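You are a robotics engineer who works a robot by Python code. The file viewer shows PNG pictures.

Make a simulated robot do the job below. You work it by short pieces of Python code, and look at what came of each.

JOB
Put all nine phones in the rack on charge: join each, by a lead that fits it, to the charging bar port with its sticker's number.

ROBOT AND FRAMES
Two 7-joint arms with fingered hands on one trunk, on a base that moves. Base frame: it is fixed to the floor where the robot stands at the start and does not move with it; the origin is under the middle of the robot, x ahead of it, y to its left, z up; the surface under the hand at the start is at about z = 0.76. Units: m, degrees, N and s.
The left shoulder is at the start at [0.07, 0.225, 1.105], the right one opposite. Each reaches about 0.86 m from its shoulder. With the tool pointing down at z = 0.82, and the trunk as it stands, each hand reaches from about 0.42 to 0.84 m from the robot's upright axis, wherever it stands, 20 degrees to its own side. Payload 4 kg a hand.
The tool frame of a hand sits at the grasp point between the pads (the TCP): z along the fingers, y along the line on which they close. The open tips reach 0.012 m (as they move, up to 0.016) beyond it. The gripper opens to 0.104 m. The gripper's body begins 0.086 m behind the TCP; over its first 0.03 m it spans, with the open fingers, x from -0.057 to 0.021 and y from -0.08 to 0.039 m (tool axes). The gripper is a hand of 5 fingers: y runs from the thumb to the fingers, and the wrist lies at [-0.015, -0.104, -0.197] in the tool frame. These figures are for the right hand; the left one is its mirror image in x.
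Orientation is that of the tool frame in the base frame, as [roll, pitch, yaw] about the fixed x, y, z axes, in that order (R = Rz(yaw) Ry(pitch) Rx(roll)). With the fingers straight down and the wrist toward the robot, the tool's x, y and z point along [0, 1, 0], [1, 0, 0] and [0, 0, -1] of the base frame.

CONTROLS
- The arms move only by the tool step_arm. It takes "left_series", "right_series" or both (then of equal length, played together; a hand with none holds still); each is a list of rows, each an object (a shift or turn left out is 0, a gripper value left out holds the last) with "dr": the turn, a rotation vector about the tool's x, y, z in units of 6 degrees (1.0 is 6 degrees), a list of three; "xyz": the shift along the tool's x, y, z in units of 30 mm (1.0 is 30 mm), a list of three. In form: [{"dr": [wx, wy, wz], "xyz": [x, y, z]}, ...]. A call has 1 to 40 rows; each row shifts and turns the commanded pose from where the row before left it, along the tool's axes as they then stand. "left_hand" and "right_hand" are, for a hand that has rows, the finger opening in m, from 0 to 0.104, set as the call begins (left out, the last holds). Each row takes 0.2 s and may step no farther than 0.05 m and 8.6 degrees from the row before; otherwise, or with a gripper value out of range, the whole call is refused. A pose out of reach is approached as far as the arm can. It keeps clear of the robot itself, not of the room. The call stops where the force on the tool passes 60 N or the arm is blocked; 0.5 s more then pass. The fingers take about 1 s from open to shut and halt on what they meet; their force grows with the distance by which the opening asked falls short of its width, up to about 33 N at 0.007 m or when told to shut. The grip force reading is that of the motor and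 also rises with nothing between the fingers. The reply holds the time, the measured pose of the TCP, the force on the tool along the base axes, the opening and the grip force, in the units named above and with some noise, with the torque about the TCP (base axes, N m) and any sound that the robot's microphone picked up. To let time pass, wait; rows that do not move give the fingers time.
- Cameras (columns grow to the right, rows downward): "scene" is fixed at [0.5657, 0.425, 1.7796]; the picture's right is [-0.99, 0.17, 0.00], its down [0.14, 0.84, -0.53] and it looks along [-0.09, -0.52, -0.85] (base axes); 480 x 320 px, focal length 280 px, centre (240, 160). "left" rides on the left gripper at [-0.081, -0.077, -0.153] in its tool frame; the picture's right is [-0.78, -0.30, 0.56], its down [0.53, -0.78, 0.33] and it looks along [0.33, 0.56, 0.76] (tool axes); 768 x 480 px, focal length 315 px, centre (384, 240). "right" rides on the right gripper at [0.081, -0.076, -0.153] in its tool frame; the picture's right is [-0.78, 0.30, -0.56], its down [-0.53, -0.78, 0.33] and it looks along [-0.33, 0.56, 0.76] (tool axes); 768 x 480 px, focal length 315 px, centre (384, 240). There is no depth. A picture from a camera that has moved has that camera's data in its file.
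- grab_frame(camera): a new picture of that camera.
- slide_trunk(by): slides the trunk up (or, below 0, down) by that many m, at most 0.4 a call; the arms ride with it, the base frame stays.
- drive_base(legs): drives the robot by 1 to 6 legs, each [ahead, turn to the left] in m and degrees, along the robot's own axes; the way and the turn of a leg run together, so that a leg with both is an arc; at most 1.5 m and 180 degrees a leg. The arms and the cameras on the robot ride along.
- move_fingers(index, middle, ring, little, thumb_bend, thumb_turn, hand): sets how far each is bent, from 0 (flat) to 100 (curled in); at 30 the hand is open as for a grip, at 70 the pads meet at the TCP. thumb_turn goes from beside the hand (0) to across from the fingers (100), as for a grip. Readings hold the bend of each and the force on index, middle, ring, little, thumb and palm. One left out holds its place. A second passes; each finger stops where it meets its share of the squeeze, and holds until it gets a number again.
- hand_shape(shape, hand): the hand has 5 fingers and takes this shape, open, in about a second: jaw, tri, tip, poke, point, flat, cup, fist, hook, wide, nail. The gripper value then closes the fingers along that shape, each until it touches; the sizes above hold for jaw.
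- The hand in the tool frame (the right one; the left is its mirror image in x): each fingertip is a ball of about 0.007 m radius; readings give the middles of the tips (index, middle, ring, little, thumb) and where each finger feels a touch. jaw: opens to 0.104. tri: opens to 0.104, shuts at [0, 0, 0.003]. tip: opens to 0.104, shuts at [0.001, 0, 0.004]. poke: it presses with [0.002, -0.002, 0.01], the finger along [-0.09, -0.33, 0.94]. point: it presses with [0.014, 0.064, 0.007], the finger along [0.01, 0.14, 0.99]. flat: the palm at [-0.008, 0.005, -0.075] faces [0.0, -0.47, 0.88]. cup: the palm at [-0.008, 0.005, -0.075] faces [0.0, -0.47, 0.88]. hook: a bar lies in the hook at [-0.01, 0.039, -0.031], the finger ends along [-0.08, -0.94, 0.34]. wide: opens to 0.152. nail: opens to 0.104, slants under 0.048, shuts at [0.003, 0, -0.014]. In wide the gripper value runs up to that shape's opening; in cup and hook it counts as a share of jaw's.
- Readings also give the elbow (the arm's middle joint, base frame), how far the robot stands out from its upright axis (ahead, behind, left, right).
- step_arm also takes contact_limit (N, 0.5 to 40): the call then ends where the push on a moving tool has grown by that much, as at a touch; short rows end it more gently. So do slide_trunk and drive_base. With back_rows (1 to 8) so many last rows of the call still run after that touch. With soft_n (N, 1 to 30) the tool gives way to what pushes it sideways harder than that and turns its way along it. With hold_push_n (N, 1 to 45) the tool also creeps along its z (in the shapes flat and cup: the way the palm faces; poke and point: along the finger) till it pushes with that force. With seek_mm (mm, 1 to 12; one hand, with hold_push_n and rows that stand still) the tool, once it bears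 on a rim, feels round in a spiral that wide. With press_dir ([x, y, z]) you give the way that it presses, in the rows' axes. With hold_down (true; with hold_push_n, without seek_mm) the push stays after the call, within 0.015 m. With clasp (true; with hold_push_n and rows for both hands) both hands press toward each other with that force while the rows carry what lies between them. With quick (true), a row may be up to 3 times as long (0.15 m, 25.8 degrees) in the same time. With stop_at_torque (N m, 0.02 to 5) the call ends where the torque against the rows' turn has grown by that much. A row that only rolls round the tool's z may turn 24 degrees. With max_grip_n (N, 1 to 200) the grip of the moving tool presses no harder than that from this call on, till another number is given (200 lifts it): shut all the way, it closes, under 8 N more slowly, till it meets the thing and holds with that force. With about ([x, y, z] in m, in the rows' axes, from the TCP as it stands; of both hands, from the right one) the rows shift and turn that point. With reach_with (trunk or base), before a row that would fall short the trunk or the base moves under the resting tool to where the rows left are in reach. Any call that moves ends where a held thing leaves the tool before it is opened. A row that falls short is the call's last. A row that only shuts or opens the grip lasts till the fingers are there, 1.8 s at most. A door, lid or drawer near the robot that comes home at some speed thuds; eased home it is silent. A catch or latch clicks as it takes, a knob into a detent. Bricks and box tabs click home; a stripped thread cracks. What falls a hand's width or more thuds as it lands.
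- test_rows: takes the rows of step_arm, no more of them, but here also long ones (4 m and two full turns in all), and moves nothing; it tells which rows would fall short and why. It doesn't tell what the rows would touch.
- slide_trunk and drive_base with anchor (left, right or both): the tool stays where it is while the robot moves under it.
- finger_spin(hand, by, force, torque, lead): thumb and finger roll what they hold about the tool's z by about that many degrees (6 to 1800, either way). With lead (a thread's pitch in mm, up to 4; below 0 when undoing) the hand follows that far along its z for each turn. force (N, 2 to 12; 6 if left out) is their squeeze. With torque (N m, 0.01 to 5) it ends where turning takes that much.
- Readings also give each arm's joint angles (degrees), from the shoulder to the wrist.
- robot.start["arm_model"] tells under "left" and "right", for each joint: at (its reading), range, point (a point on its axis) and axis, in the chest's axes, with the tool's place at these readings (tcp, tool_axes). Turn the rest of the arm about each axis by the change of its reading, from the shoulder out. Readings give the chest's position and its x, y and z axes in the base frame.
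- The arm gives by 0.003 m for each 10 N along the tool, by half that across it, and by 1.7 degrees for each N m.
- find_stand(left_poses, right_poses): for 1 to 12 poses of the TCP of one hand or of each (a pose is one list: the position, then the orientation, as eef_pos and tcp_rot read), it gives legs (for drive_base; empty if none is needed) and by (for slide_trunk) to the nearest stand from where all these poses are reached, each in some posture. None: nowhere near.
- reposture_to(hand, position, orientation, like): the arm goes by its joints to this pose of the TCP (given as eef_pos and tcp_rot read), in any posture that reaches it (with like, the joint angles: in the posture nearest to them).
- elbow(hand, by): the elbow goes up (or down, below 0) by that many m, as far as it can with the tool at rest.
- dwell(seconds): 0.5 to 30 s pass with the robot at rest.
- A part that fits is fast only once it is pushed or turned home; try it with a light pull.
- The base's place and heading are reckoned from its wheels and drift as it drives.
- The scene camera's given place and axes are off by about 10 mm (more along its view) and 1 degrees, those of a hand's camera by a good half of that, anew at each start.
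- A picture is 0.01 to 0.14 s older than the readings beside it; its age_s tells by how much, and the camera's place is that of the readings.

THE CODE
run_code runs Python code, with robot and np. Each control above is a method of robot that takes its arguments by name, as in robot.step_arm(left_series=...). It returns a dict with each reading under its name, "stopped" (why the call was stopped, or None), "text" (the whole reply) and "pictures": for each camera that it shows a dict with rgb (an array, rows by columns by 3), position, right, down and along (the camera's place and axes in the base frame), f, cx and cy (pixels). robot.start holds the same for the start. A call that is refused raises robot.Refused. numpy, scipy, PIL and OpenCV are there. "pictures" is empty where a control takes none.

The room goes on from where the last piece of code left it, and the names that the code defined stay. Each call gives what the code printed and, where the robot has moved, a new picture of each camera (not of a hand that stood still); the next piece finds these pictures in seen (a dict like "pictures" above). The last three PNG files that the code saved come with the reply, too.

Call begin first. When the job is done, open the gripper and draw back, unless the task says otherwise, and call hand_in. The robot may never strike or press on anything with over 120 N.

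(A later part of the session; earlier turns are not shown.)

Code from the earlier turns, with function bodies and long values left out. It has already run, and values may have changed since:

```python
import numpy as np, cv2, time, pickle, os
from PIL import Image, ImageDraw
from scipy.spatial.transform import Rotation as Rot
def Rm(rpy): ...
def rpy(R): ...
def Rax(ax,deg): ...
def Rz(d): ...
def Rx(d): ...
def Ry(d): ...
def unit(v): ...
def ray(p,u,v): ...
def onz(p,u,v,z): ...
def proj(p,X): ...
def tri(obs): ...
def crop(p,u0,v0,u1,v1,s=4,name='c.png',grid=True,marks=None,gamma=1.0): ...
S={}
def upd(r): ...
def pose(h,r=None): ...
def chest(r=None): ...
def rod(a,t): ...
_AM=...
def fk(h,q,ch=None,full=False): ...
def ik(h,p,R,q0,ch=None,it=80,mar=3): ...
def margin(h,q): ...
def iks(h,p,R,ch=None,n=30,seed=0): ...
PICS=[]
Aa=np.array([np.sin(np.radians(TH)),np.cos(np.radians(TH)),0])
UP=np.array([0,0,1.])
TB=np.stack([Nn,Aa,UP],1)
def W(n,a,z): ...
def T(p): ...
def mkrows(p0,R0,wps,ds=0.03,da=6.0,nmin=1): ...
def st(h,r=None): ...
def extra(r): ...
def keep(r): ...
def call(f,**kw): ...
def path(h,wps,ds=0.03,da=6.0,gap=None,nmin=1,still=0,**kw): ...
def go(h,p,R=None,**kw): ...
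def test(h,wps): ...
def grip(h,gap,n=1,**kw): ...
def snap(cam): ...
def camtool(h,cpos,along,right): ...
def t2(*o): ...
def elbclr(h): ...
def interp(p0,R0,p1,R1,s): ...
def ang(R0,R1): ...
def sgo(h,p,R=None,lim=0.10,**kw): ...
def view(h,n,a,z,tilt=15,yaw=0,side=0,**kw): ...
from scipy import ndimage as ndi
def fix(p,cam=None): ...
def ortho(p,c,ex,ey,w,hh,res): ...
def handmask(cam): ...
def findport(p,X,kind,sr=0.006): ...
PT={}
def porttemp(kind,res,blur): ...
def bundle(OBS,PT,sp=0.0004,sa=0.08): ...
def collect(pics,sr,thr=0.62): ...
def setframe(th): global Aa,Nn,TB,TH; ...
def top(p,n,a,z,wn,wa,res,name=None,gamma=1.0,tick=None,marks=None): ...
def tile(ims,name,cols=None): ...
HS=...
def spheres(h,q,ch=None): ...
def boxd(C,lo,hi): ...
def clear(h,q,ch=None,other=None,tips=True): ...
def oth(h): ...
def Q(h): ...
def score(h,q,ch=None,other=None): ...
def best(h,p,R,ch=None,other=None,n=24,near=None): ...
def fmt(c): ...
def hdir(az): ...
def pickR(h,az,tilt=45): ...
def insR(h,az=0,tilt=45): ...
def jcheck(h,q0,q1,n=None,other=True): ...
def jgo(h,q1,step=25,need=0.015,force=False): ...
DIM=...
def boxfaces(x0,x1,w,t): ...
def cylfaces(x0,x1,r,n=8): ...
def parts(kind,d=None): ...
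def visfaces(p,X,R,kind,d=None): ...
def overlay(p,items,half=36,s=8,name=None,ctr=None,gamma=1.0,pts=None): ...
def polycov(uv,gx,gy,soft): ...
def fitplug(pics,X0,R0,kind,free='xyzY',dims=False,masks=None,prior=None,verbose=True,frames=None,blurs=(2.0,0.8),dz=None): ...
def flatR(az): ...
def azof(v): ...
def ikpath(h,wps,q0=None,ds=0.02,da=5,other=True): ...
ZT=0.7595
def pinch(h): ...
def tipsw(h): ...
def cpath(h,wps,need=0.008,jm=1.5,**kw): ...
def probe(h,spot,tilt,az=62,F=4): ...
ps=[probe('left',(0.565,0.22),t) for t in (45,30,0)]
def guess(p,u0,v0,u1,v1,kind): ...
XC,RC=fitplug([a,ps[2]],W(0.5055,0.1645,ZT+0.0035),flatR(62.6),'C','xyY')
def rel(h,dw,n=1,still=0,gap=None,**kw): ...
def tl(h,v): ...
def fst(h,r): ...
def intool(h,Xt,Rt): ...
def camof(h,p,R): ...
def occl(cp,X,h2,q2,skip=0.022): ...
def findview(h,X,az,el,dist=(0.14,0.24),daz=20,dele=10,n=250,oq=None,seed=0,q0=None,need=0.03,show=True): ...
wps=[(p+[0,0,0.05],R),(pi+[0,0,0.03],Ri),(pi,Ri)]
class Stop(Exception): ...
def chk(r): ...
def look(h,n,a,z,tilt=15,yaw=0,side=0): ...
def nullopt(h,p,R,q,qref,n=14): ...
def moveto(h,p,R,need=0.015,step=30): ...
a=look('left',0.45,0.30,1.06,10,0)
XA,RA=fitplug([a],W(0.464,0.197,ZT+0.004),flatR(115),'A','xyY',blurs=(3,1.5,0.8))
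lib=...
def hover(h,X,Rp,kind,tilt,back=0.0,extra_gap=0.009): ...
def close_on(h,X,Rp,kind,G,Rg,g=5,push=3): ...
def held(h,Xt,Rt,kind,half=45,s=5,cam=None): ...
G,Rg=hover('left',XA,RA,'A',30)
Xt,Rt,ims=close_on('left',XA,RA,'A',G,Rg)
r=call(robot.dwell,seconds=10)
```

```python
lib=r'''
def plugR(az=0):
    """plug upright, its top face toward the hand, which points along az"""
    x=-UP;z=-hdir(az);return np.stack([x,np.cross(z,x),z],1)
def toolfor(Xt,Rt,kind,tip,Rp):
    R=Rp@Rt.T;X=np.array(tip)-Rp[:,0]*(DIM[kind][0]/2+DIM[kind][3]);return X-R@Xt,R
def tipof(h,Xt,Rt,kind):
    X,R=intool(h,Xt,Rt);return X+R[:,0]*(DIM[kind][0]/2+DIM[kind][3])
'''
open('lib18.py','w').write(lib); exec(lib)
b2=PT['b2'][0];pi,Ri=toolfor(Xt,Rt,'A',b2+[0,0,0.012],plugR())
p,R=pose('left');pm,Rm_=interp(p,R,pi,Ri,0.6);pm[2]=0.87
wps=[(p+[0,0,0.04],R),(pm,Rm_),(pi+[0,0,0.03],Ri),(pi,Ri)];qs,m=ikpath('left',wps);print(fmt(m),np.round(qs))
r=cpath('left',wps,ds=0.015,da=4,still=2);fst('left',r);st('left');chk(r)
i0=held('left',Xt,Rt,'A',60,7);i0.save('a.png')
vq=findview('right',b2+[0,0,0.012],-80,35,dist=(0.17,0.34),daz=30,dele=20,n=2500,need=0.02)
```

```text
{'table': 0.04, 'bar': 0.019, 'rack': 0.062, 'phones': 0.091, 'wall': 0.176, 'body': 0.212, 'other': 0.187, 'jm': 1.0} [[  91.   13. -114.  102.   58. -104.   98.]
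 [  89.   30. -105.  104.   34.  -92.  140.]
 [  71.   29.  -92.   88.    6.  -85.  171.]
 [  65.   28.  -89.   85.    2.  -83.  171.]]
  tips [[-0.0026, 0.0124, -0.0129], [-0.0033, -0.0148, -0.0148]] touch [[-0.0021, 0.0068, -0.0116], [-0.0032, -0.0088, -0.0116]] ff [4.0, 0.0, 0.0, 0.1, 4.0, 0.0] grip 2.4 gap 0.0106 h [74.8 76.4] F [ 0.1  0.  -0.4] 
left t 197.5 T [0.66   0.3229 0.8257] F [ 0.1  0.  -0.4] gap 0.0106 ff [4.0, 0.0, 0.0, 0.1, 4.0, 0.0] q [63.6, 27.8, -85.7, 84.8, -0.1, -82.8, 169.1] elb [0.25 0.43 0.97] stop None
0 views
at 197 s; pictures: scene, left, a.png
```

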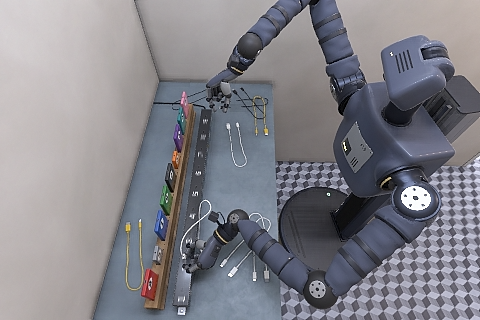

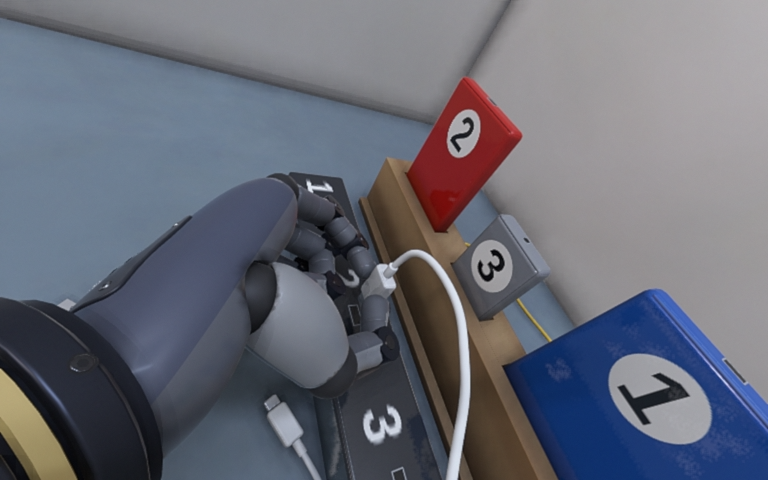

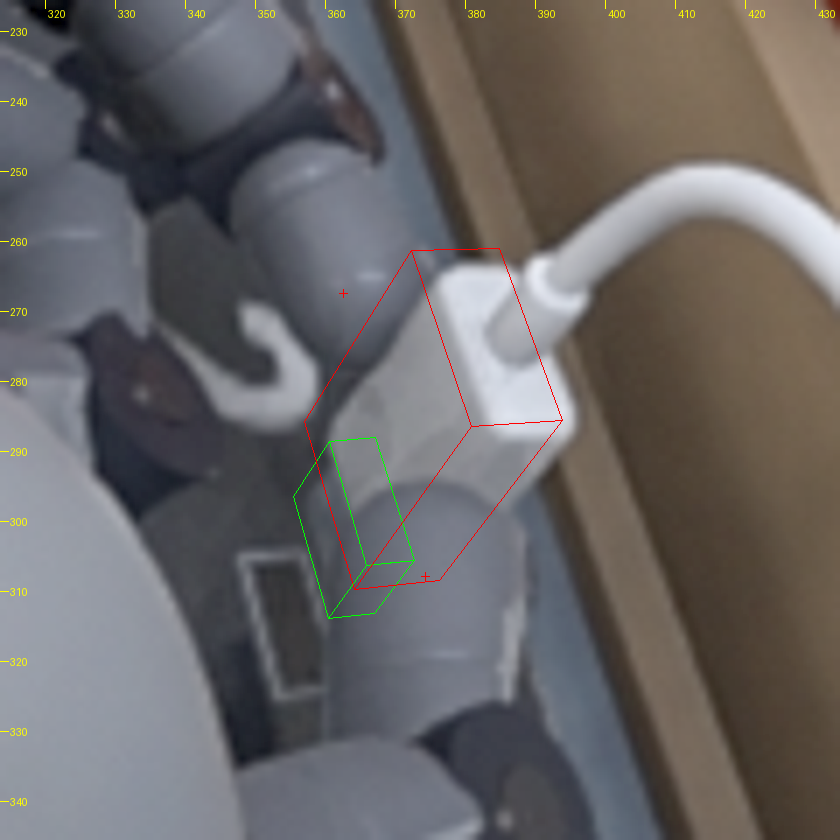

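```python
lib=r'''
RR={'A':0.0013,'C':0.0013,'M':0.0013,'J':0.0013}
REL=[0.008,0.0026]
def sdparts(P,kind,d):
    L,w,t,l2,w2,t2=d[:6];r=RR[kind] if len(d)<7 else d[6];x,y,z=P[...,0],np.abs(P[...,1]),np.abs(P[...,2])
    def rb(a,b,c,r): return np.sqrt(np.maximum(a+r,0)**2+np.maximum(b+r,0)**2+np.maximum(c+r,0)**2)+np.minimum(np.maximum(np.maximum(a,b),c)+r,0)-r
    body=rb(np.abs(x)-L/2,y-w/2,z-t/2,r);rad=np.sqrt(y*y+z*z)
    if kind=='J': sh=rb(np.abs(x-L/2-l2/2+0.001)-l2/2-0.001,rad-w2/2,-1+0*x,0.0008)
    else: sh=rb(np.abs(x-L/2-l2/2+0.001)-l2/2-0.001,y-w2/2,z-t2/2,0.0001)
    rl=rb(np.abs(x+L/2+REL[0]/2-0.001)-REL[0]/2-0.001,rad-REL[1],-1+0*x,0.0001)
    return body,sh,rl
def render(p,X,R,kind,d,gx,gy):
    D=np.stack([(gx-p['cx'])/p['f'],(gy-p['cy'])/p['f'],np.ones_like(gx)],-1)@np.stack([p['right'],p['down'],p['along']])@R
    D=(D/np.linalg.norm(D,axis=-1,keepdims=True)).astype(np.float32);o=(R.T@(p['position']-X)).astype(np.float32);dist=np.linalg.norm(o)
    t=np.full(len(D),dist-0.03,np.float32);best=np.full(len(D),1,np.float32);tb=t.copy();act=np.arange(len(D))
    for i in range(44):
        P=o+D[act]*t[act,None];s=np.minimum.reduce(sdparts(P,kind,d));k=s<best[act];best[act[k]]=s[k];tb[act[k]]=t[act[k]]
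        t[act]+=np.maximum(s,6e-5);act=act[(s>1e-5)&(t[act]<dist+0.03)]
        if not len(act): break
    P=(o+D*tb[:,None]).astype(float);ss=np.stack(sdparts(P,kind,d));part=ss.argmin(0);s0=ss.min(0)
    N=np.stack([np.minimum.reduce(sdparts(P+e*1.5e-4,kind,d))-s0 for e in np.eye(3)],-1);N/=np.linalg.norm(N,axis=-1,keepdims=True)+1e-12
    return best/(tb/p['f']),part,N,P
def capsmask(p,caps):
    m=np.zeros((480,768),np.uint8)
    for A,B,r in caps:
        for s in np.linspace(0,1,8):
            c=A+(B-A)*s;z=(c-p['position'])@p['along']
            if z<0.02: continue
            uv=proj(p,c);cv2.circle(m,(int(uv[0]*8),int(uv[1]*8)),int(8*r*p['f']/z),1,-1,shift=3)
    return m
def fit2(pics,X0,R0,kind,sig,masks=None,frames=None,dims=None,blurs=(1.6,0.8),verbose=True,dbg=None):
    """sig: prior sd for x y z (mm, plug axes) and roll pitch yaw (deg); 0 = fixed. dims: indices of sizes to free"""
    ps=[fix(p) if 'tp' in p else p for p in pics];idx=[i for i in range(6) if sig[i]>0];dims=list(dims or []);SS=2
    sc=np.array([1,1,1,3.,3,3]);sg=np.r_[(np.array(sig,float)/sc)[idx],[1.5]*len(dims)]
    frames=frames or [(np.zeros(3),np.eye(3))]*len(ps)
    def unpack(x):
        v=np.zeros(6);v[idx]=x[:len(idx)];d=np.r_[DIM[kind],RR[kind]];d[dims]+=x[len(idx):]*1e-3
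        return X0+R0@v[:3]*1e-3,R0@Rot.from_rotvec(np.radians(v[3:]*3)).as_matrix(),d
    x=np.zeros(len(sg));info=[]
    for bl in blurs:
        X,R,d=unpack(x);G=[]
        for i,p in enumerate(ps):
            fp,fR=frames[i];Xw,Rw=fp+fR@X,fR@R;uv=np.vstack([f[2] for f in visfaces(p,Xw,Rw,kind,d[:6])]);pad=int(4+2*bl)
            u0,v0=np.maximum(np.floor(uv.min(0)).astype(int)-pad-3,0);u1,v1=np.minimum(np.ceil(uv.max(0)).astype(int)+pad+4,[768,480])
            raw=p['rgb'].astype(np.float32);im=cv2.GaussianBlur(raw,(0,0),np.sqrt(bl**2-0.64)) if bl>0.9 else raw
            im=im[v0:v1,u0:u1];raw=raw[v0:v1,u0:u1];hh,w=im.shape[:2]
            gx,gy=np.meshgrid(np.arange(u0,u1)*1.,np.arange(v0,v1)*1.);e=render(p,Xw,Rw,kind,d,gx.ravel(),gy.ravel())[0].reshape(hh,w)
            e=ndi.distance_transform_edt(e>0.3)
            bad=capsmask(p,[(Xw-Rw[:,0]*(d[0]/2+REL[0]+0.002),Xw-Rw[:,0]*(d[0]/2+REL[0]+0.008),0.004)])[v0:v1,u0:u1]>0
            if masks is not None and masks[i] is not None: bad|=masks[i][v0:v1,u0:u1]>0
            ring=((e>1.2*bl+0.8)&(e<1.2*bl+3.5)).astype(np.float32)
            bg=np.zeros_like(raw);den=np.zeros((hh,w),np.float32)
            for s_,k in ((1.3,1),(4,1e-2),(12,1e-4)):
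                bg+=k*cv2.GaussianBlur(raw*ring[...,None],(0,0),s_);den+=k*cv2.GaussianBlur(ring,(0,0),s_)
            bg/=den[...,None]+1e-12;m=(e<=1.2*bl+1.5)&~bad
            reg=cv2.resize((e<=pad).astype(np.uint8),None,fx=SS,fy=SS,interpolation=cv2.INTER_NEAREST)>0
            gx,gy=np.meshgrid(u0+(np.arange(w*SS)+0.5)/SS-0.5,v0+(np.arange(hh*SS)+0.5)/SS-0.5)
            G.append([im,m,bg,reg,gx[reg],gy[reg],np.ones(m.sum())])
        def res(x,store=False):
            X,R,d=unpack(x);out=[]
            if store: info.clear()
            for i,(p,g) in enumerate(zip(ps,G)):
                im,m,bg,reg,gx,gy,wt=g;fp,fR=frames[i]
                dd=d.copy();px=np.linalg.norm(fp+fR@X-p['position'])/p['f']/SS/2;dd[[0,1,2,4,5]]-=2*px;dd[6]=max(dd[6]-px,1e-4)
                e,part,N,P=render(p,fp+fR@X,fR@R,kind,dd,gx,gy);al=np.clip(1-e*SS,0,1);b=al*(part==0);s=al*(part==1);c=al*(part==2)
                N2=N*np.abs(N)
                F=[al]+[b*np.maximum(sn*N2[:,k],0) for k in range(3) for sn in(1,-1)]+[b*P[:,0]*30,s,s*N2[:,2],s*N2[:,1],c,c*N[:,2],c*N[:,1]]
                A=[]
                for f in F:
                    z=np.zeros(reg.shape,np.float32);z[reg]=f;A.append(cv2.GaussianBlur(cv2.resize(z,im.shape[1::-1],interpolation=cv2.INTER_AREA),(0,0),bl)[m])
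                A=np.stack(A,1).astype(float);y=im[m]-(1-A[:,:1])*bg[m];Aw=A*wt[:,None]
                co=np.linalg.solve(Aw.T@A+np.diag([1e-4]+[0.05]*(A.shape[1]-1)),Aw.T@y);r=A@co-y
                out.append((r*np.sqrt(wt)[:,None]).ravel()/25)
                if store:
                    rr=np.abs(r).mean(1);g[6]=1/(1+(rr/10)**2)**0.5;mod=im*0;mod[m]=r+im[m];info.append((im,mod))
            return np.concatenate(out+[x/sg])
        for it in range(6):
            res(x,True);r0=res(x);J=np.stack([(res(x+0.15*e)-res(x-0.15*e))/0.3 for e in np.eye(len(x))],1)
            dx=-np.linalg.solve(J.T@J+0.05*np.eye(len(x)),J.T@r0);dx*=min(1,1.5/np.abs(dx).max())
            ks=[1.5,1,0.4];cs=[(res(x+k*dx)**2).sum() for k in ks]
            if min(cs)>=(r0**2).sum(): break
            x=x+ks[int(np.argmin(cs))]*dx
            if np.abs(dx).max()<0.04: break
    res(x,True);X,R,d=unpack(x);sd=np.sqrt(np.diag(np.linalg.inv(J.T@J)))
    if verbose: print('fit2',kind,' '.join('%s %.1f(%.1f)'%('xyzRPY'[i],x[k]*sc[i],sd[k]*sc[i]) for k,i in enumerate(idx)),'rms %.1f'%(np.sqrt((r0**2).mean())*25),(d*1e3).round(1) if dims else '')
    if dbg: tile([Image.fromarray(np.clip(np.vstack(a),0,255).astype(np.uint8)).resize((a[0].shape[1]*5,a[0].shape[0]*10),Image.BICUBIC) for a in info],dbg)
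    return (X,R,d) if dims else (X,R)
'''
open('lib19.py','w').write(lib); exec(lib)
t0=time.time()
vs=[ps[2],PICS[[p['id'] for p in PICS].index(ps[2]['id'])+1]]
X,R,d=fit2(vs,W(0.4556,0.1868,ZT+0.004),flatR(68.5),'A',[3,3,0.5,0,0,5],dims=[0,1,3,4,6],dbg='a.png');print(T(X),time.time()-t0)
X,R,d=fit2(vs+[PICS[vs[1]['id']+1]],XC,RC,'C',[3,3,1,0,0,5],dims=[0,1,2,3,4,6],dbg='b.png');print(T(X),time.time()-t0)
```

```text
fit2 A x 0.3(0.0) y 0.1(0.0) z -1.7(0.1) Y 0.3(0.0) rms 5.9 [26.4 16.7  8.   8.9 12.1  4.5  2. ]
[0.4556 0.1872 0.7618] 10.11595344543457
fit2 C x 0.1(0.0) y -0.3(0.0) z -0.3(0.1) Y 0.1(0.1) rms 6.5 [23.  12.6  5.9  5.3  7.1  2.6  2. ]
[0.5053 0.1641 0.7627] 20.43983268737793
at 197 s; pictures: a.png, b.png
```

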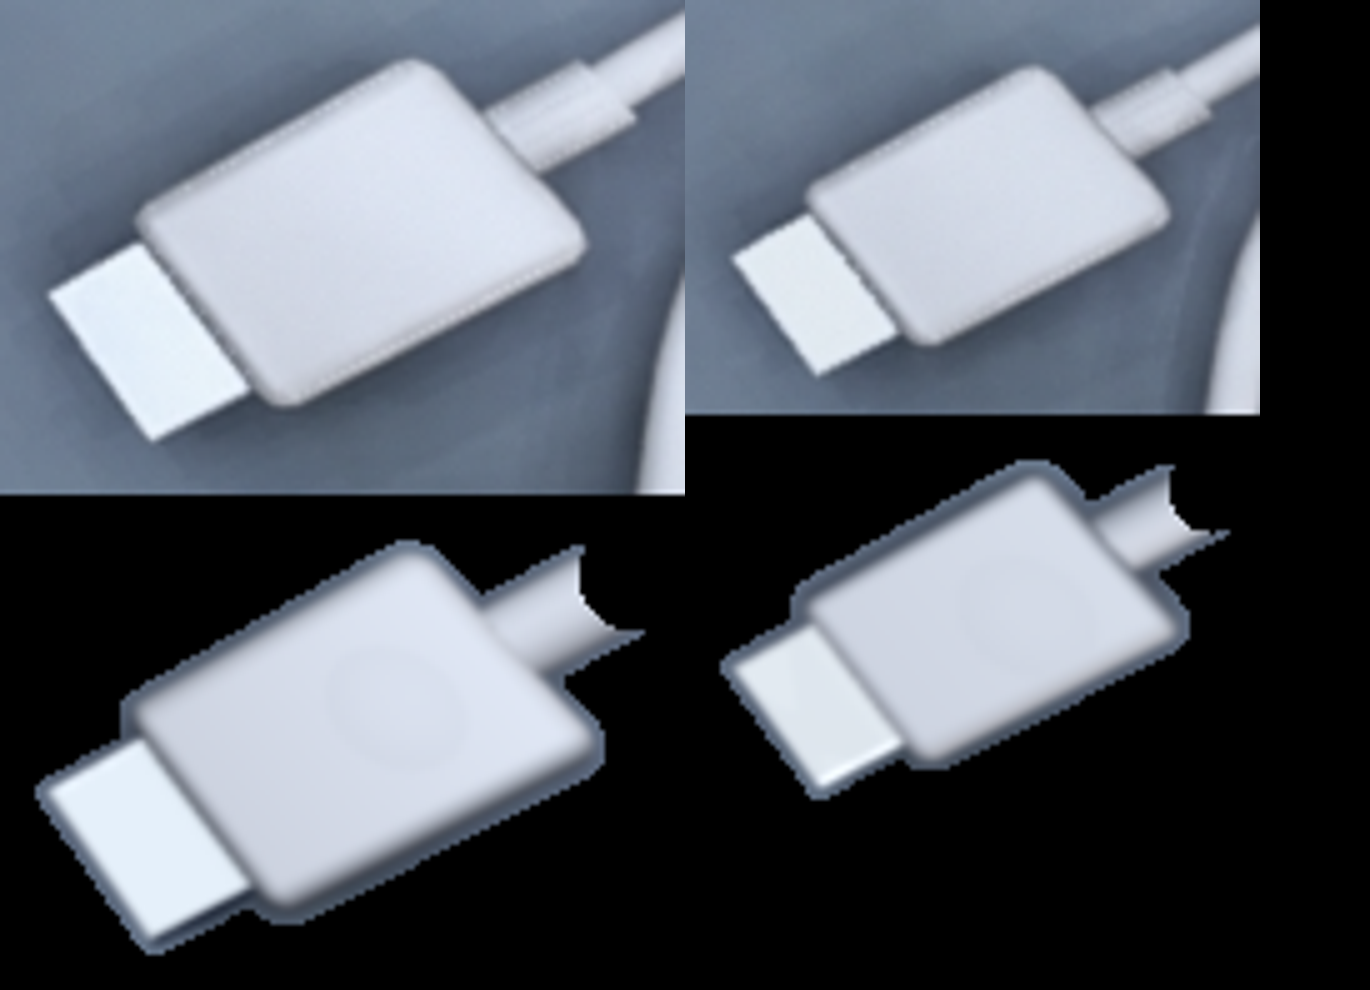

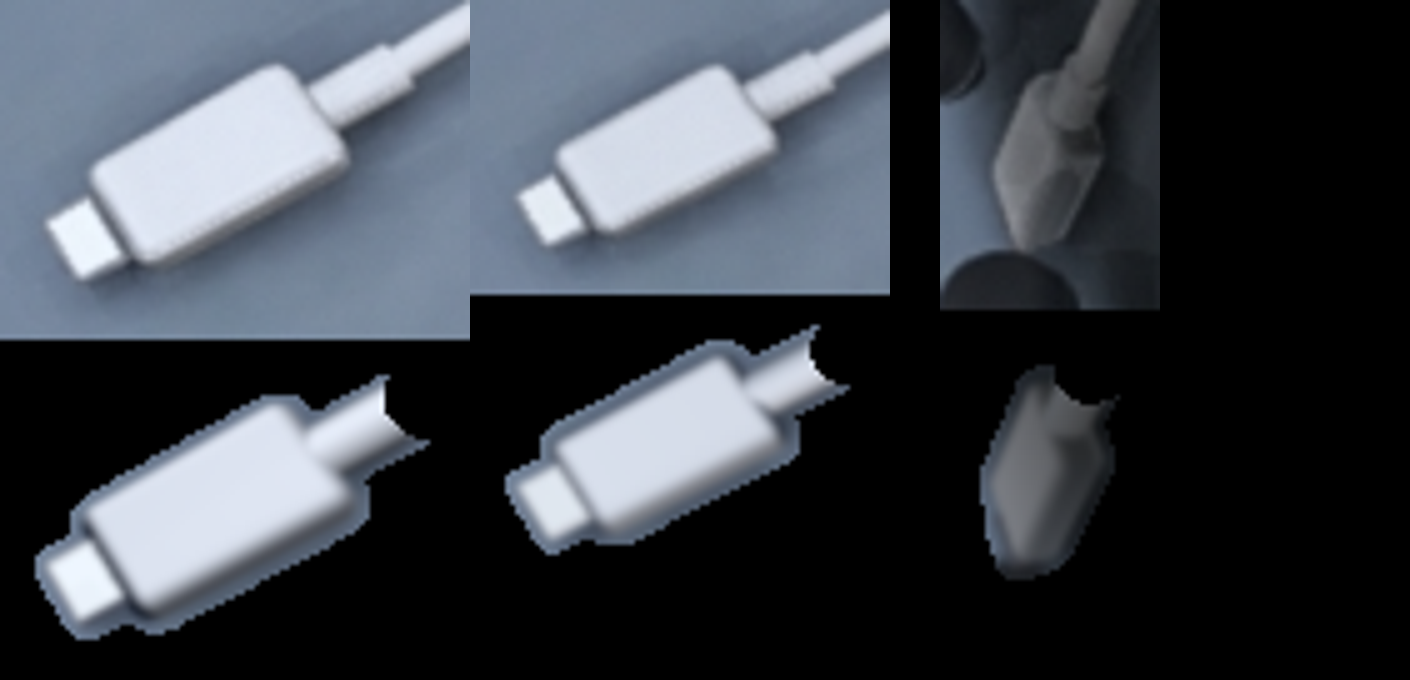

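```python
DIM['A']=[0.026,0.0163,0.008,0.009,0.012,0.0045];DIM['C']=[0.0223,0.0123,0.0065,0.0058,0.0078,0.0026]
for k in RR: RR[k]=0.0018
lib=r'''
def thumbmask(h,p,view=None):
    s=p['S'];tp,tR=pose(h,s);f=np.array(s[h+'_fingertips']);d=np.array([0,-0.022,-0.006]) if s[h+'_shape']=='nail' else np.array([0,-0.006,-0.02])
    return capsmask(fix(view or p),[(tp+tR@f[4],tp+tR@(f[4]+d),0.0078)])
def outline(p,X,R,kind,half=45,s=6,gamma=0.7,pts=None,ctr=None):
    p=fix(p);c=proj(p,X) if ctr is None else ctr;u0,v0=int(round(c[0]))-half,int(round(c[1]))-half
    im=np.array(crop(p,u0,v0,u0+2*half,v0+2*half,s,None,gamma=gamma,marks=None if pts is None else proj(p,np.array(pts))))
    k=2 if s%2==0 else 1;n=2*half*s//k
    gx,gy=np.meshgrid(u0+(np.arange(n)+0.5)*k/s-0.5,v0+(np.arange(n)+0.5)*k/s-0.5)
    uv=np.vstack([f[2] for f in visfaces(p,X,R,kind)]);lo,hi=uv.min(0)-1,uv.max(0)+1;reg=(gx>lo[0])&(gx<hi[0])&(gy>lo[1])&(gy<hi[1])
    e,part,N,P=render(p,X,R,kind,np.r_[DIM[kind],RR[kind]],gx[reg],gy[reg])
    lab=np.zeros((n,n),np.uint8);lab[reg]=np.where(e<0.08,np.where(part==0,1+np.abs(N).argmax(1),4+part),0)
    lab=cv2.resize(lab,None,fx=k,fy=k,interpolation=cv2.INTER_NEAREST);ed=(lab!=np.roll(lab,1,0))|(lab!=np.roll(lab,1,1))
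    im[ed]=(255,40,40);return Image.fromarray(im)
def fithand(h,Xt,Rt,kind,sig=(0.5,0.5,1.5,3,4,3),n=1,dbg=None):
    p=snap(h);tp,tR=pose(h)
    X,R=fit2([p],Xt,Rt,kind,sig,masks=[thumbmask(h,p)],frames=[(tp,tR)],dbg=dbg)
    return X,R,p
'''
open('lib20.py','w').write(lib); exec(lib)
X1,R1,p=fithand('left',Xt,Rt,'A',dbg='b.png');print(X1,Xt)
ims=[outline(p,*intool('left',X1,R1),'A',50,8,pts=[b2,tipof('left',X1,R1,'A')])]
X2,R2,p=fithand('left',Xt,Rt,'A',sig=(0.1,0.15,1.5,0.5,2,0.5));print(X2)
ims.append(outline(p,*intool('left',X2,R2),'A',50,8,pts=[b2,tipof('left',X2,R2,'A')]))
tile(ims,'a.png');print(T(tipof('left',X1,R1,'A')-b2),T(tipof('left',X2,R2,'A')-b2),T(tipof('left',Xt,Rt,'A')-b2))
for n in('b3','p2','p3','p1'):
    f=findport(fix(p),*PT[n],0.003)
    if f: print(n,T(onz(fix(p),*f[0],PT[n][0][2])-PT[n][0]),f[1])
```

```text
fit2 A x -1.7(0.2) y 1.4(0.1) z -0.4(0.1) R -2.8(0.6) P -0.1(0.3) Y -3.1(0.3) rms 8.2 
[-0.0065 -0.0021 -0.0105] [-0.0048 -0.0006 -0.01  ]
fit2 A x 0.0(0.1) y 0.5(0.1) z -1.4(0.1) R -0.9(0.4) P -0.5(0.3) Y -2.2(0.3) rms 8.4 
[-0.0055 -0.0011 -0.0088]
[ 0.0005 -0.001   0.0151] [ 0.0014 -0.0004  0.0133] [ 0.0001 -0.0007  0.0133]
p2 [ 0.0006 -0.0012  0.    ] 0.44952988624572754
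p3 [ 0.0008 -0.0008  0.    ] 0.594488799571991
p1 [ 0.0008 -0.0006  0.    ] 0.654618501663208
at 197 s; pictures: b.png, a.png
```

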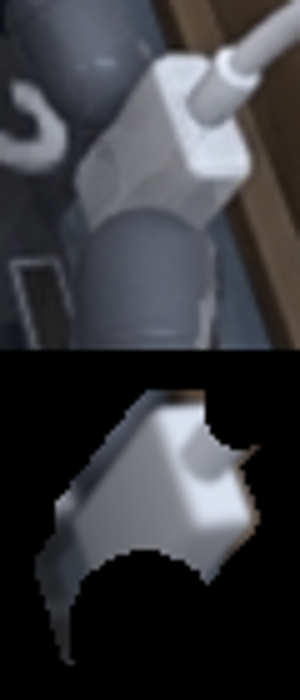

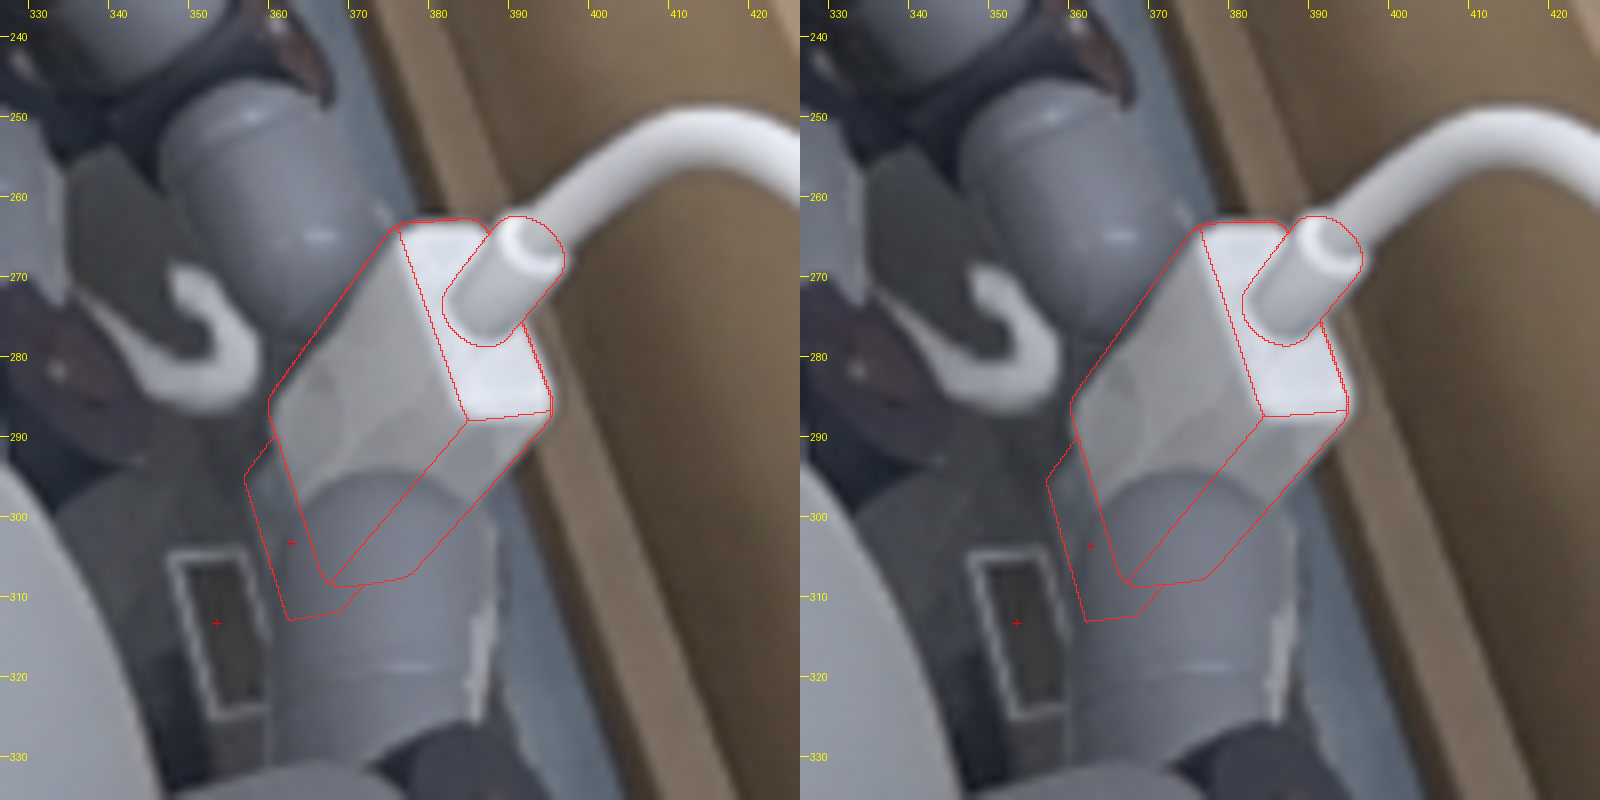

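```python
lib=r'''
def relpose(h,p1,R1,n=2,still=2,**kw):
    p0,R0=pose(h);rows=mkrows(p0,R0,[(p1,R1)],nmin=n)+[{'xyz':[0,0,0]}]*still
    return call(robot.step_arm,**{h+'_series':rows},**kw)
def log(h,Xt,Rt,kind,port,r):
    print('  tip',(T(tipof(h,Xt,Rt,kind)-port)*1e3).round(1),'F',T(r.get(h+'_mean force',r[h+'_ft_force'])).round(1),'ff',[r[h+'_finger forces'][i] for i in(0,1,2,3,4)],'gap',r[h+'_finger_gap'],(r['stopped'] or '')[:70],' | '.join(l for l in extra(r).split('\n') if 'joints allow' not in l and 'stopped in' not in l))
'''
open('lib21.py','w').write(lib); exec(lib)
Xt=(X1+2*X2)/3;Rt=R2;port=b2+W(0.0008,-0.0008,0)
r=relpose('left',*toolfor(Xt,Rt,'A',port+[0,0,0.004],plugR()),n=4);log('left',Xt,Rt,'A',port,r)
ims=[outline(snap('left'),*intool('left',Xt,Rt),'A',40,6,pts=[port])]
for k in range(14):
    r=rel('left',[0,0,-0.001],1,3);log('left',Xt,Rt,'A',port,r)
    if r['stopped'] or r['left_mean force'][2]>2.2: break
ims.append(outline(snap('left'),*intool('left',Xt,Rt),'A',40,6,pts=[port]));tile(ims,'a.png')
```

```text
tip [1.5 0.8 5.5] F [ 0.1 -0.2 -0.2] ff [4.1, 0.0, 0.0, 0.0, 4.0] gap 0.0106  
  tip [1.8 0.8 2.2] F [ 0.5  0.2 -0.3] ff [3.9, 0.0, 0.0, 0.0, 3.9] gap 0.0106  
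  tip [1.4 2.6 1.7] F [ 0.  -0.2 -0.3] ff [4.0, 0.1, 0.0, 0.0, 4.0] gap 0.0106  
  tip [0.5 0.8 1.6] F [-0.3 -0.   0.5] ff [4.2, 0.1, 0.0, 0.0, 4.1] gap 0.0106  
  tip [1.  0.8 1.2] F [-0.2 -0.3  0.9] ff [4.4, 0.0, 0.1, 0.1, 4.3] gap 0.0106  
  tip [0.9 1.8 0.1] F [-0.3  0.   1.4] ff [4.5, 0.1, 0.0, 0.0, 4.3] gap 0.0107  
  tip [ 1.   1.8 -1.3] F [-0.1  0.2  2.3] ff [5.8, 0.1, 0.1, 0.0, 5.6] gap 0.0105
at 204 s; pictures: scene, left, a.png
```

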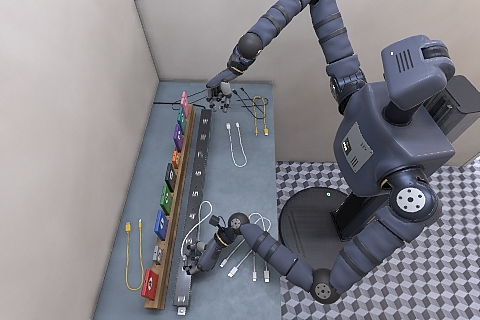

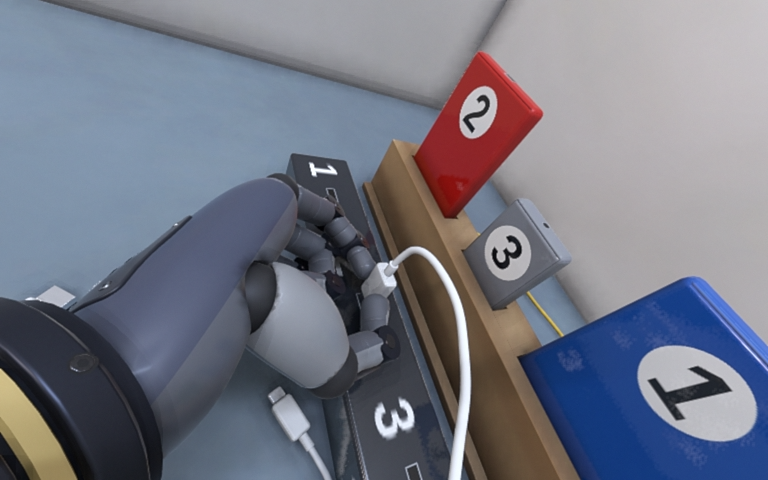

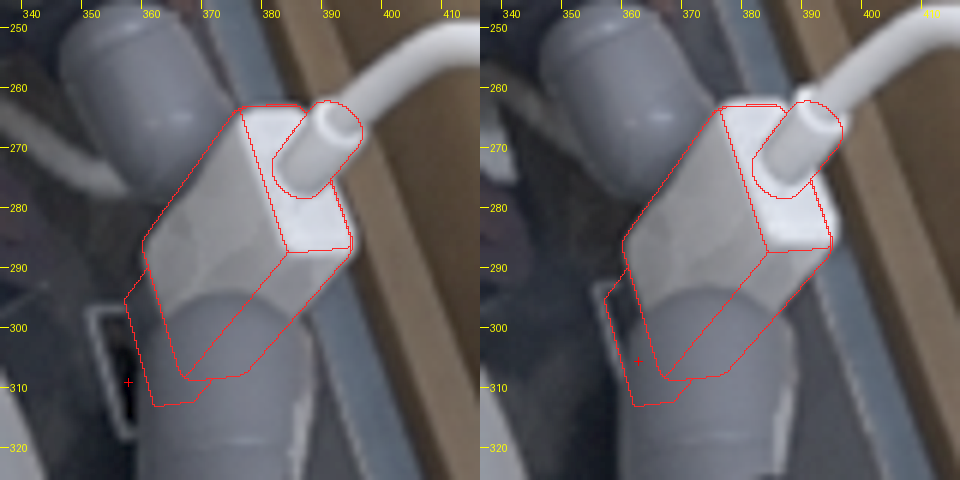

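```python
r=rel('left',[0,0,0.0045],2,2);log('left',Xt,Rt,'A',port,r)
cur=np.zeros(2);ims=[]
for o in [(-0.7,-1.0),(0,-1.0),(-0.8,0),(-1.4,-1),(-0.7,-1.8),(0.7,-0.5),(0,0.7)]:
    d=(np.array(o)-cur)*1e-3;cur=np.array(o)
    rel('left',W(d[0],d[1],0),1,1)
    r=rel('left',[0,0,-0.004],4,5);print(o,end='');log('left',Xt,Rt,'A',port,r);chk(r)
    ims.append(outline(snap('left'),*intool('left',Xt,Rt),'A',32,7))
    if r['left_mean force'][2]<0.7: break
    rel('left',[0,0,0.004],2,1)
tile(ims,'a.png',4)
```

```text
tip [0.9 1.5 2.6] F [-0.1  0.3 -0.1] ff [4.1, 0.0, 0.0, 0.0, 3.8] gap 0.0095  
(-0.7, -1.0)  tip [ 0.5 -0.1 -0.1] F [-0.4  0.6  2.8] ff [6.3, 0.0, 0.1, 0.1, 5.8] gap 0.0099  
(0, -1.0)  tip [-0.6 -2.   0.2] F [-0.3 -0.   3. ] ff [5.7, 0.1, 0.0, 0.0, 5.7] gap 0.0099  
(-0.8, 0)  tip [-0.1 -0.4 -0.4] F [0.  0.1 1.8] ff [3.8, 0.1, 0.1, 0.0, 3.6] gap 0.0094  
(-1.4, -1)  tip [-2.7  0.2 -0.9] F [0.4 1.  2.4] ff [6.2, 0.0, 0.0, 0.1, 5.3] gap 0.0101  
  > left joints allow a turn about the tool's z of: [210.0, -120.0]
stopped in row 9 (left hand): the held thing left the tool; the commanded pose is now the measured one
(-0.7, -1.8)  tip [ 0.3 -2.2 -2.5] F [-0.3  0.5  1.4] ff [0.0, 0.0, 0.0, 0.1, 0.1] gap 0.0 stopped in row 9 (left hand): the held thing left the tool; the comman 
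Traceback (most recent call last):
  File "code38", line 7, in <module>
    r=rel('left',[0,0,-0.004],4,5);print(o,end='');log('left',Xt,Rt,'A',port,r);chk(r)
                                                                                ~~~^^^
Stop: stopped in row 9 (left hand): the held thing left the tool; the commanded pose is now the measured one
at 222 s; pictures: scene, left
```

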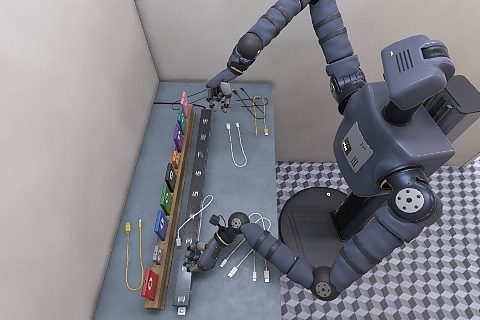

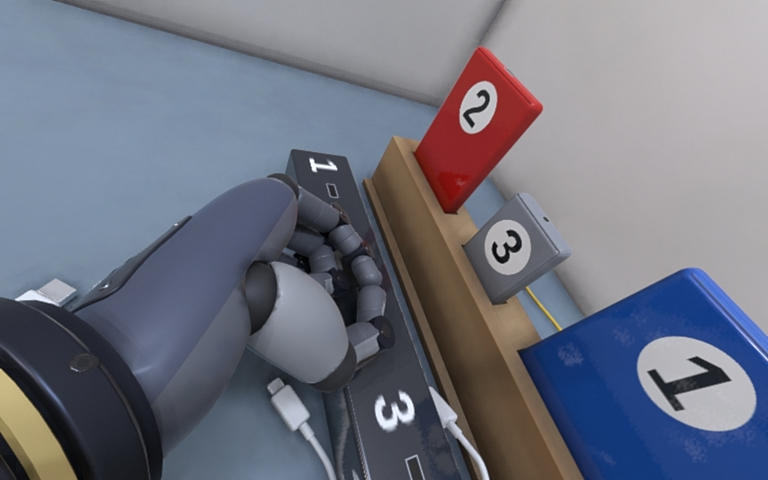

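```python
tile(ims,'a.png',4)
r=rel('left',W(-0.02,0,0.05),3,1,gap=0.03,max_grip_n=200)
a=look('left',0.62,0.28,1.12,5,0);st('left');top(a,0.58,0.2,0.764,0.4,0.6,0.0005,'b.png')
```

```text
Traceback (most recent call last):
  File "code39", line 4, in <module>
    a=look('left',0.62,0.28,1.12,5,0);st('left');top(a,0.58,0.2,0.764,0.4,0.6,0.0005,'b.png')
Stop: no way: 14 postures {'table': 0.038, 'bar': -0.003, 'rack': 0.04, 'phones': 0.071, 'wall': 0.164, 'body': 0.215, 'other': 0.302}
at 223 s; pictures: scene, left, a.png
```

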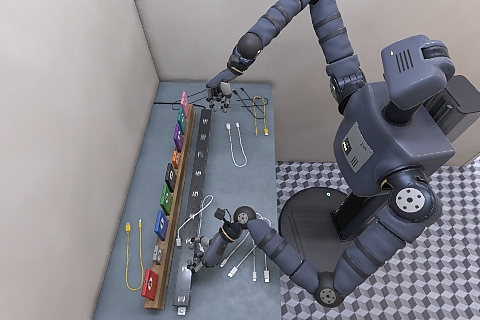

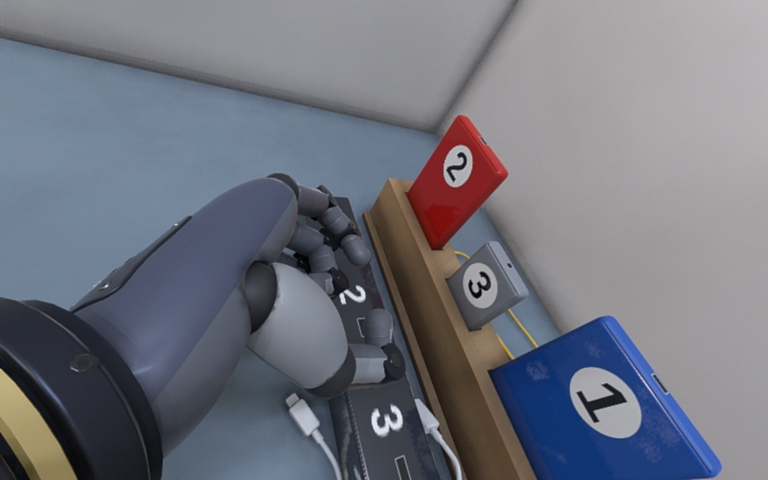

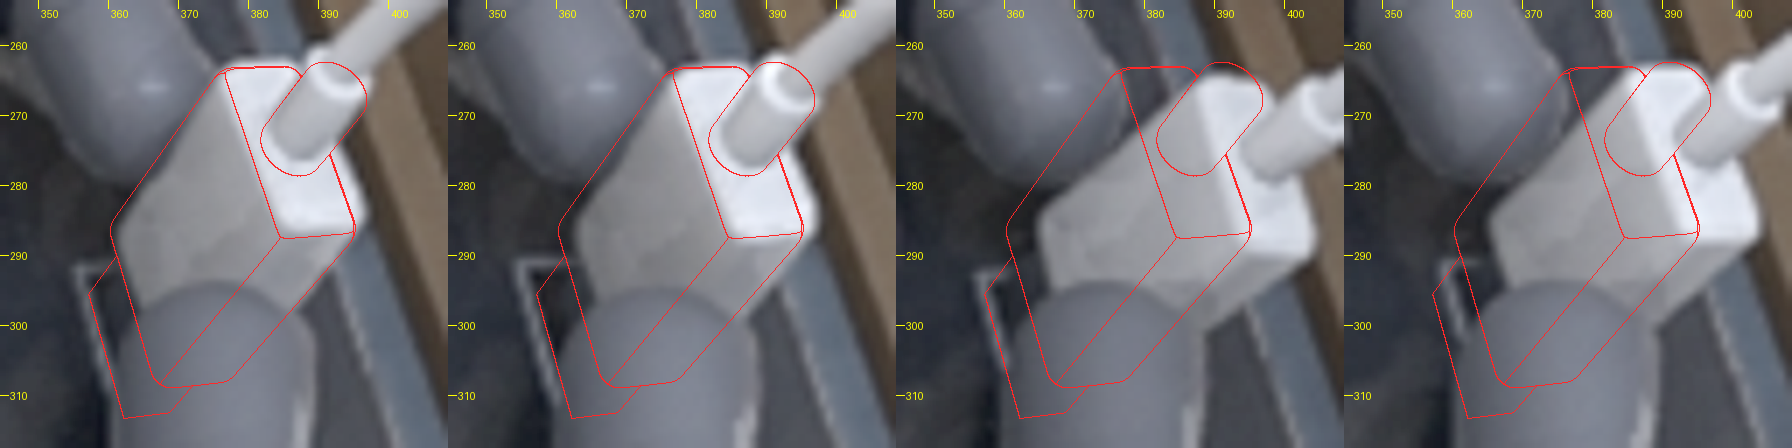

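```python
lib=r'''
def okq(h,q,need,oq,ch=None):
    c=clear(h,q,ch,oq);return all(c[k]>=need.get(k,0.015) for k in c)
def segok(h,q0,q1,need,oq,res=4):
    n=int(np.abs(q1-q0).max()/res)+1
    order=sorted(range(1,n+1),key=lambda i:-(i&-i))
    return all(okq(h,q0+(q1-q0)*i/n,need,oq) for i in order)
def plan(h,q1,need=None,q0=None,oq=None,seed=0,tmax=20):
    q0=Q(h) if q0 is None else q0;oq=Q(oth(h)) if oq is None else oq;q1=np.array(q1,float)
    nd={'table':0.04,'bar':0.04,'rack':0.04,'phones':0.04,'wall':0.03,'body':0.02,'other':0.04};nd.update(need or {})
    c0,c1=clear(h,q0,other=oq),clear(h,q1,other=oq)
    for k in c0: nd[k]=min(nd.get(k,0.015),c0[k]-0.002,c1[k]-0.002)
    if segok(h,q0,q1,nd,oq): return [q1]
    rs=np.random.RandomState(seed);r=_AM[h]['rng'];t0=time.time();bestp=None;n=0
    while time.time()-t0<tmax and n<6:
        k=1 if time.time()-t0<tmax/2 else 2
        vs=[np.clip(q0+(q1-q0)*s+rs.randn(7)*rs.uniform(8,40),r[:,0]+4,r[:,1]-4) for s in sorted(rs.uniform(0.15,0.85,k))]
        P=[q0]+vs+[q1];L=sum(np.linalg.norm(b-a) for a,b in zip(P,P[1:]))
        if bestp is not None and L>bestp[0]: n+=0.05;continue
        if all(okq(h,v,nd,oq) for v in vs) and all(segok(h,a,b,nd,oq) for a,b in zip(P,P[1:])): bestp=(L,P[1:]);n+=1
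    if bestp is None: raise Stop('no path '+str(fmt(nd)))
    return bestp[1]
def jrun(h,qs,step=30):
    for q in qs: r=jgo(h,q,step,force=True)
    return call(robot.dwell,seconds=0.5)
def moveto(h,p,R,need=None,step=30,qref=None):
    q0=Q(h);qs=nullopt(h,p,R,q0 if qref is None else qref,q0 if qref is None else qref)
    if not qs: raise Stop('no posture')
    if score(h,qs[0],other=Q(oth(h)))<0.2: raise Stop('poor posture %s %s'%(qs[0].round(),fmt(clear(h,qs[0],other=Q(oth(h))))))
    return jrun(h,plan(h,qs[0],need),step)
'''
open('lib22.py','w').write(lib); exec(lib)
rel('left',W(-0.02,0,0.04),2,1)
a=look('left',0.62,0.28,1.13,5,0);st('left');top(a,0.58,0.2,0.764,0.4,0.6,0.0005,'b.png')
def chestat(n,a,hd=0,z=1.105):
    return W(n,a,z),TB@Rz(hd)
for stand in [(0.04,0.045,0,1.105),(0.04,0.045,0,1.0)]:
    ch=chestat(*stand);print(stand)
    for n in ['b1','b3','b5','b7','b9','p2','p1','p4','p8','p7']:
        Rg=pickR('left',90,-25);q,s=best('left',PT[n][0]+[0,0,0.02],Rg,ch,n=12);print(n,None if q is None else (q.round(),round(s,2)))
```

```text
left t 229.7 T [0.6028 0.2808 0.9427] F [-0.1  0.  -0.3] gap 0.0296 ff [0.1, 0.1, 0.1, 0.0, 0.0, 0.0] q [88.0, 33.6, -79.4, 66.8, 93.2, -76.7, 54.0] elb [0.26 0.46 1.1 ] stop None
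(0.04, 0.045, 0, 1.105)
b1 (array([ 42.,  59., -38.,  81.,  83., -53.,  13.]), np.float64(1.09))
b3 (array([ 42.,  43., -41.,  96.,  54., -60.,  44.]), 1.5)
b5 (array([ 41.,  14., -40.,  93.,  27., -73.,  52.]), np.float64(1.47))
b7 (array([  58.,   -5.,  -64.,   69., -155.,   65., -106.]), np.float64(0.36))
b9 None
p2 (array([ 64.,  43., -32.,  59.,  73., -72.,   8.]), 1.5)
p1 (array([ 62.,  31., -37.,  76.,  57., -73.,  34.]), 1.5)
p4 (array([ 61.,   6., -34.,  73.,  34., -78.,  44.]), np.float64(1.17))
p8 (array([ 88., -10., -85.,  44.,  65., -53.,  68.]), np.float64(0.54))
p7 None
(0.04, 0.045, 0, 1.0)
b1 (array([ 46.,  56., -24.,  84.,  77., -71.,  18.]), np.float64(1.2))
b3 (array([ 52.,  43., -36., 100.,  58., -74.,  46.]), 1.5)
b5 (array([ 102.,   29., -107.,   96., -115.,   46.,  -89.]), 1.5)
b7 (array([  71.,   -4.,  -64.,   73., -144.,   74., -104.]), np.float64(0.76))
b9 None
p2 (array([ 76.,  39., -27.,  54.,  66., -85.,   9.]), np.float64(1.19))
p1 (array([ 74.,  30., -37.,  73.,  61., -82.,  35.]), np.float64(1.31))
p4 (array([ 86.,  16., -61.,  69.,  62., -73.,  56.]), 1.5)
p8 (array([101., -12., -88.,  37.,  80., -58.,  62.]), np.float64(0.44))
p7 None
at 230 s; pictures: scene, left, b.png
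```

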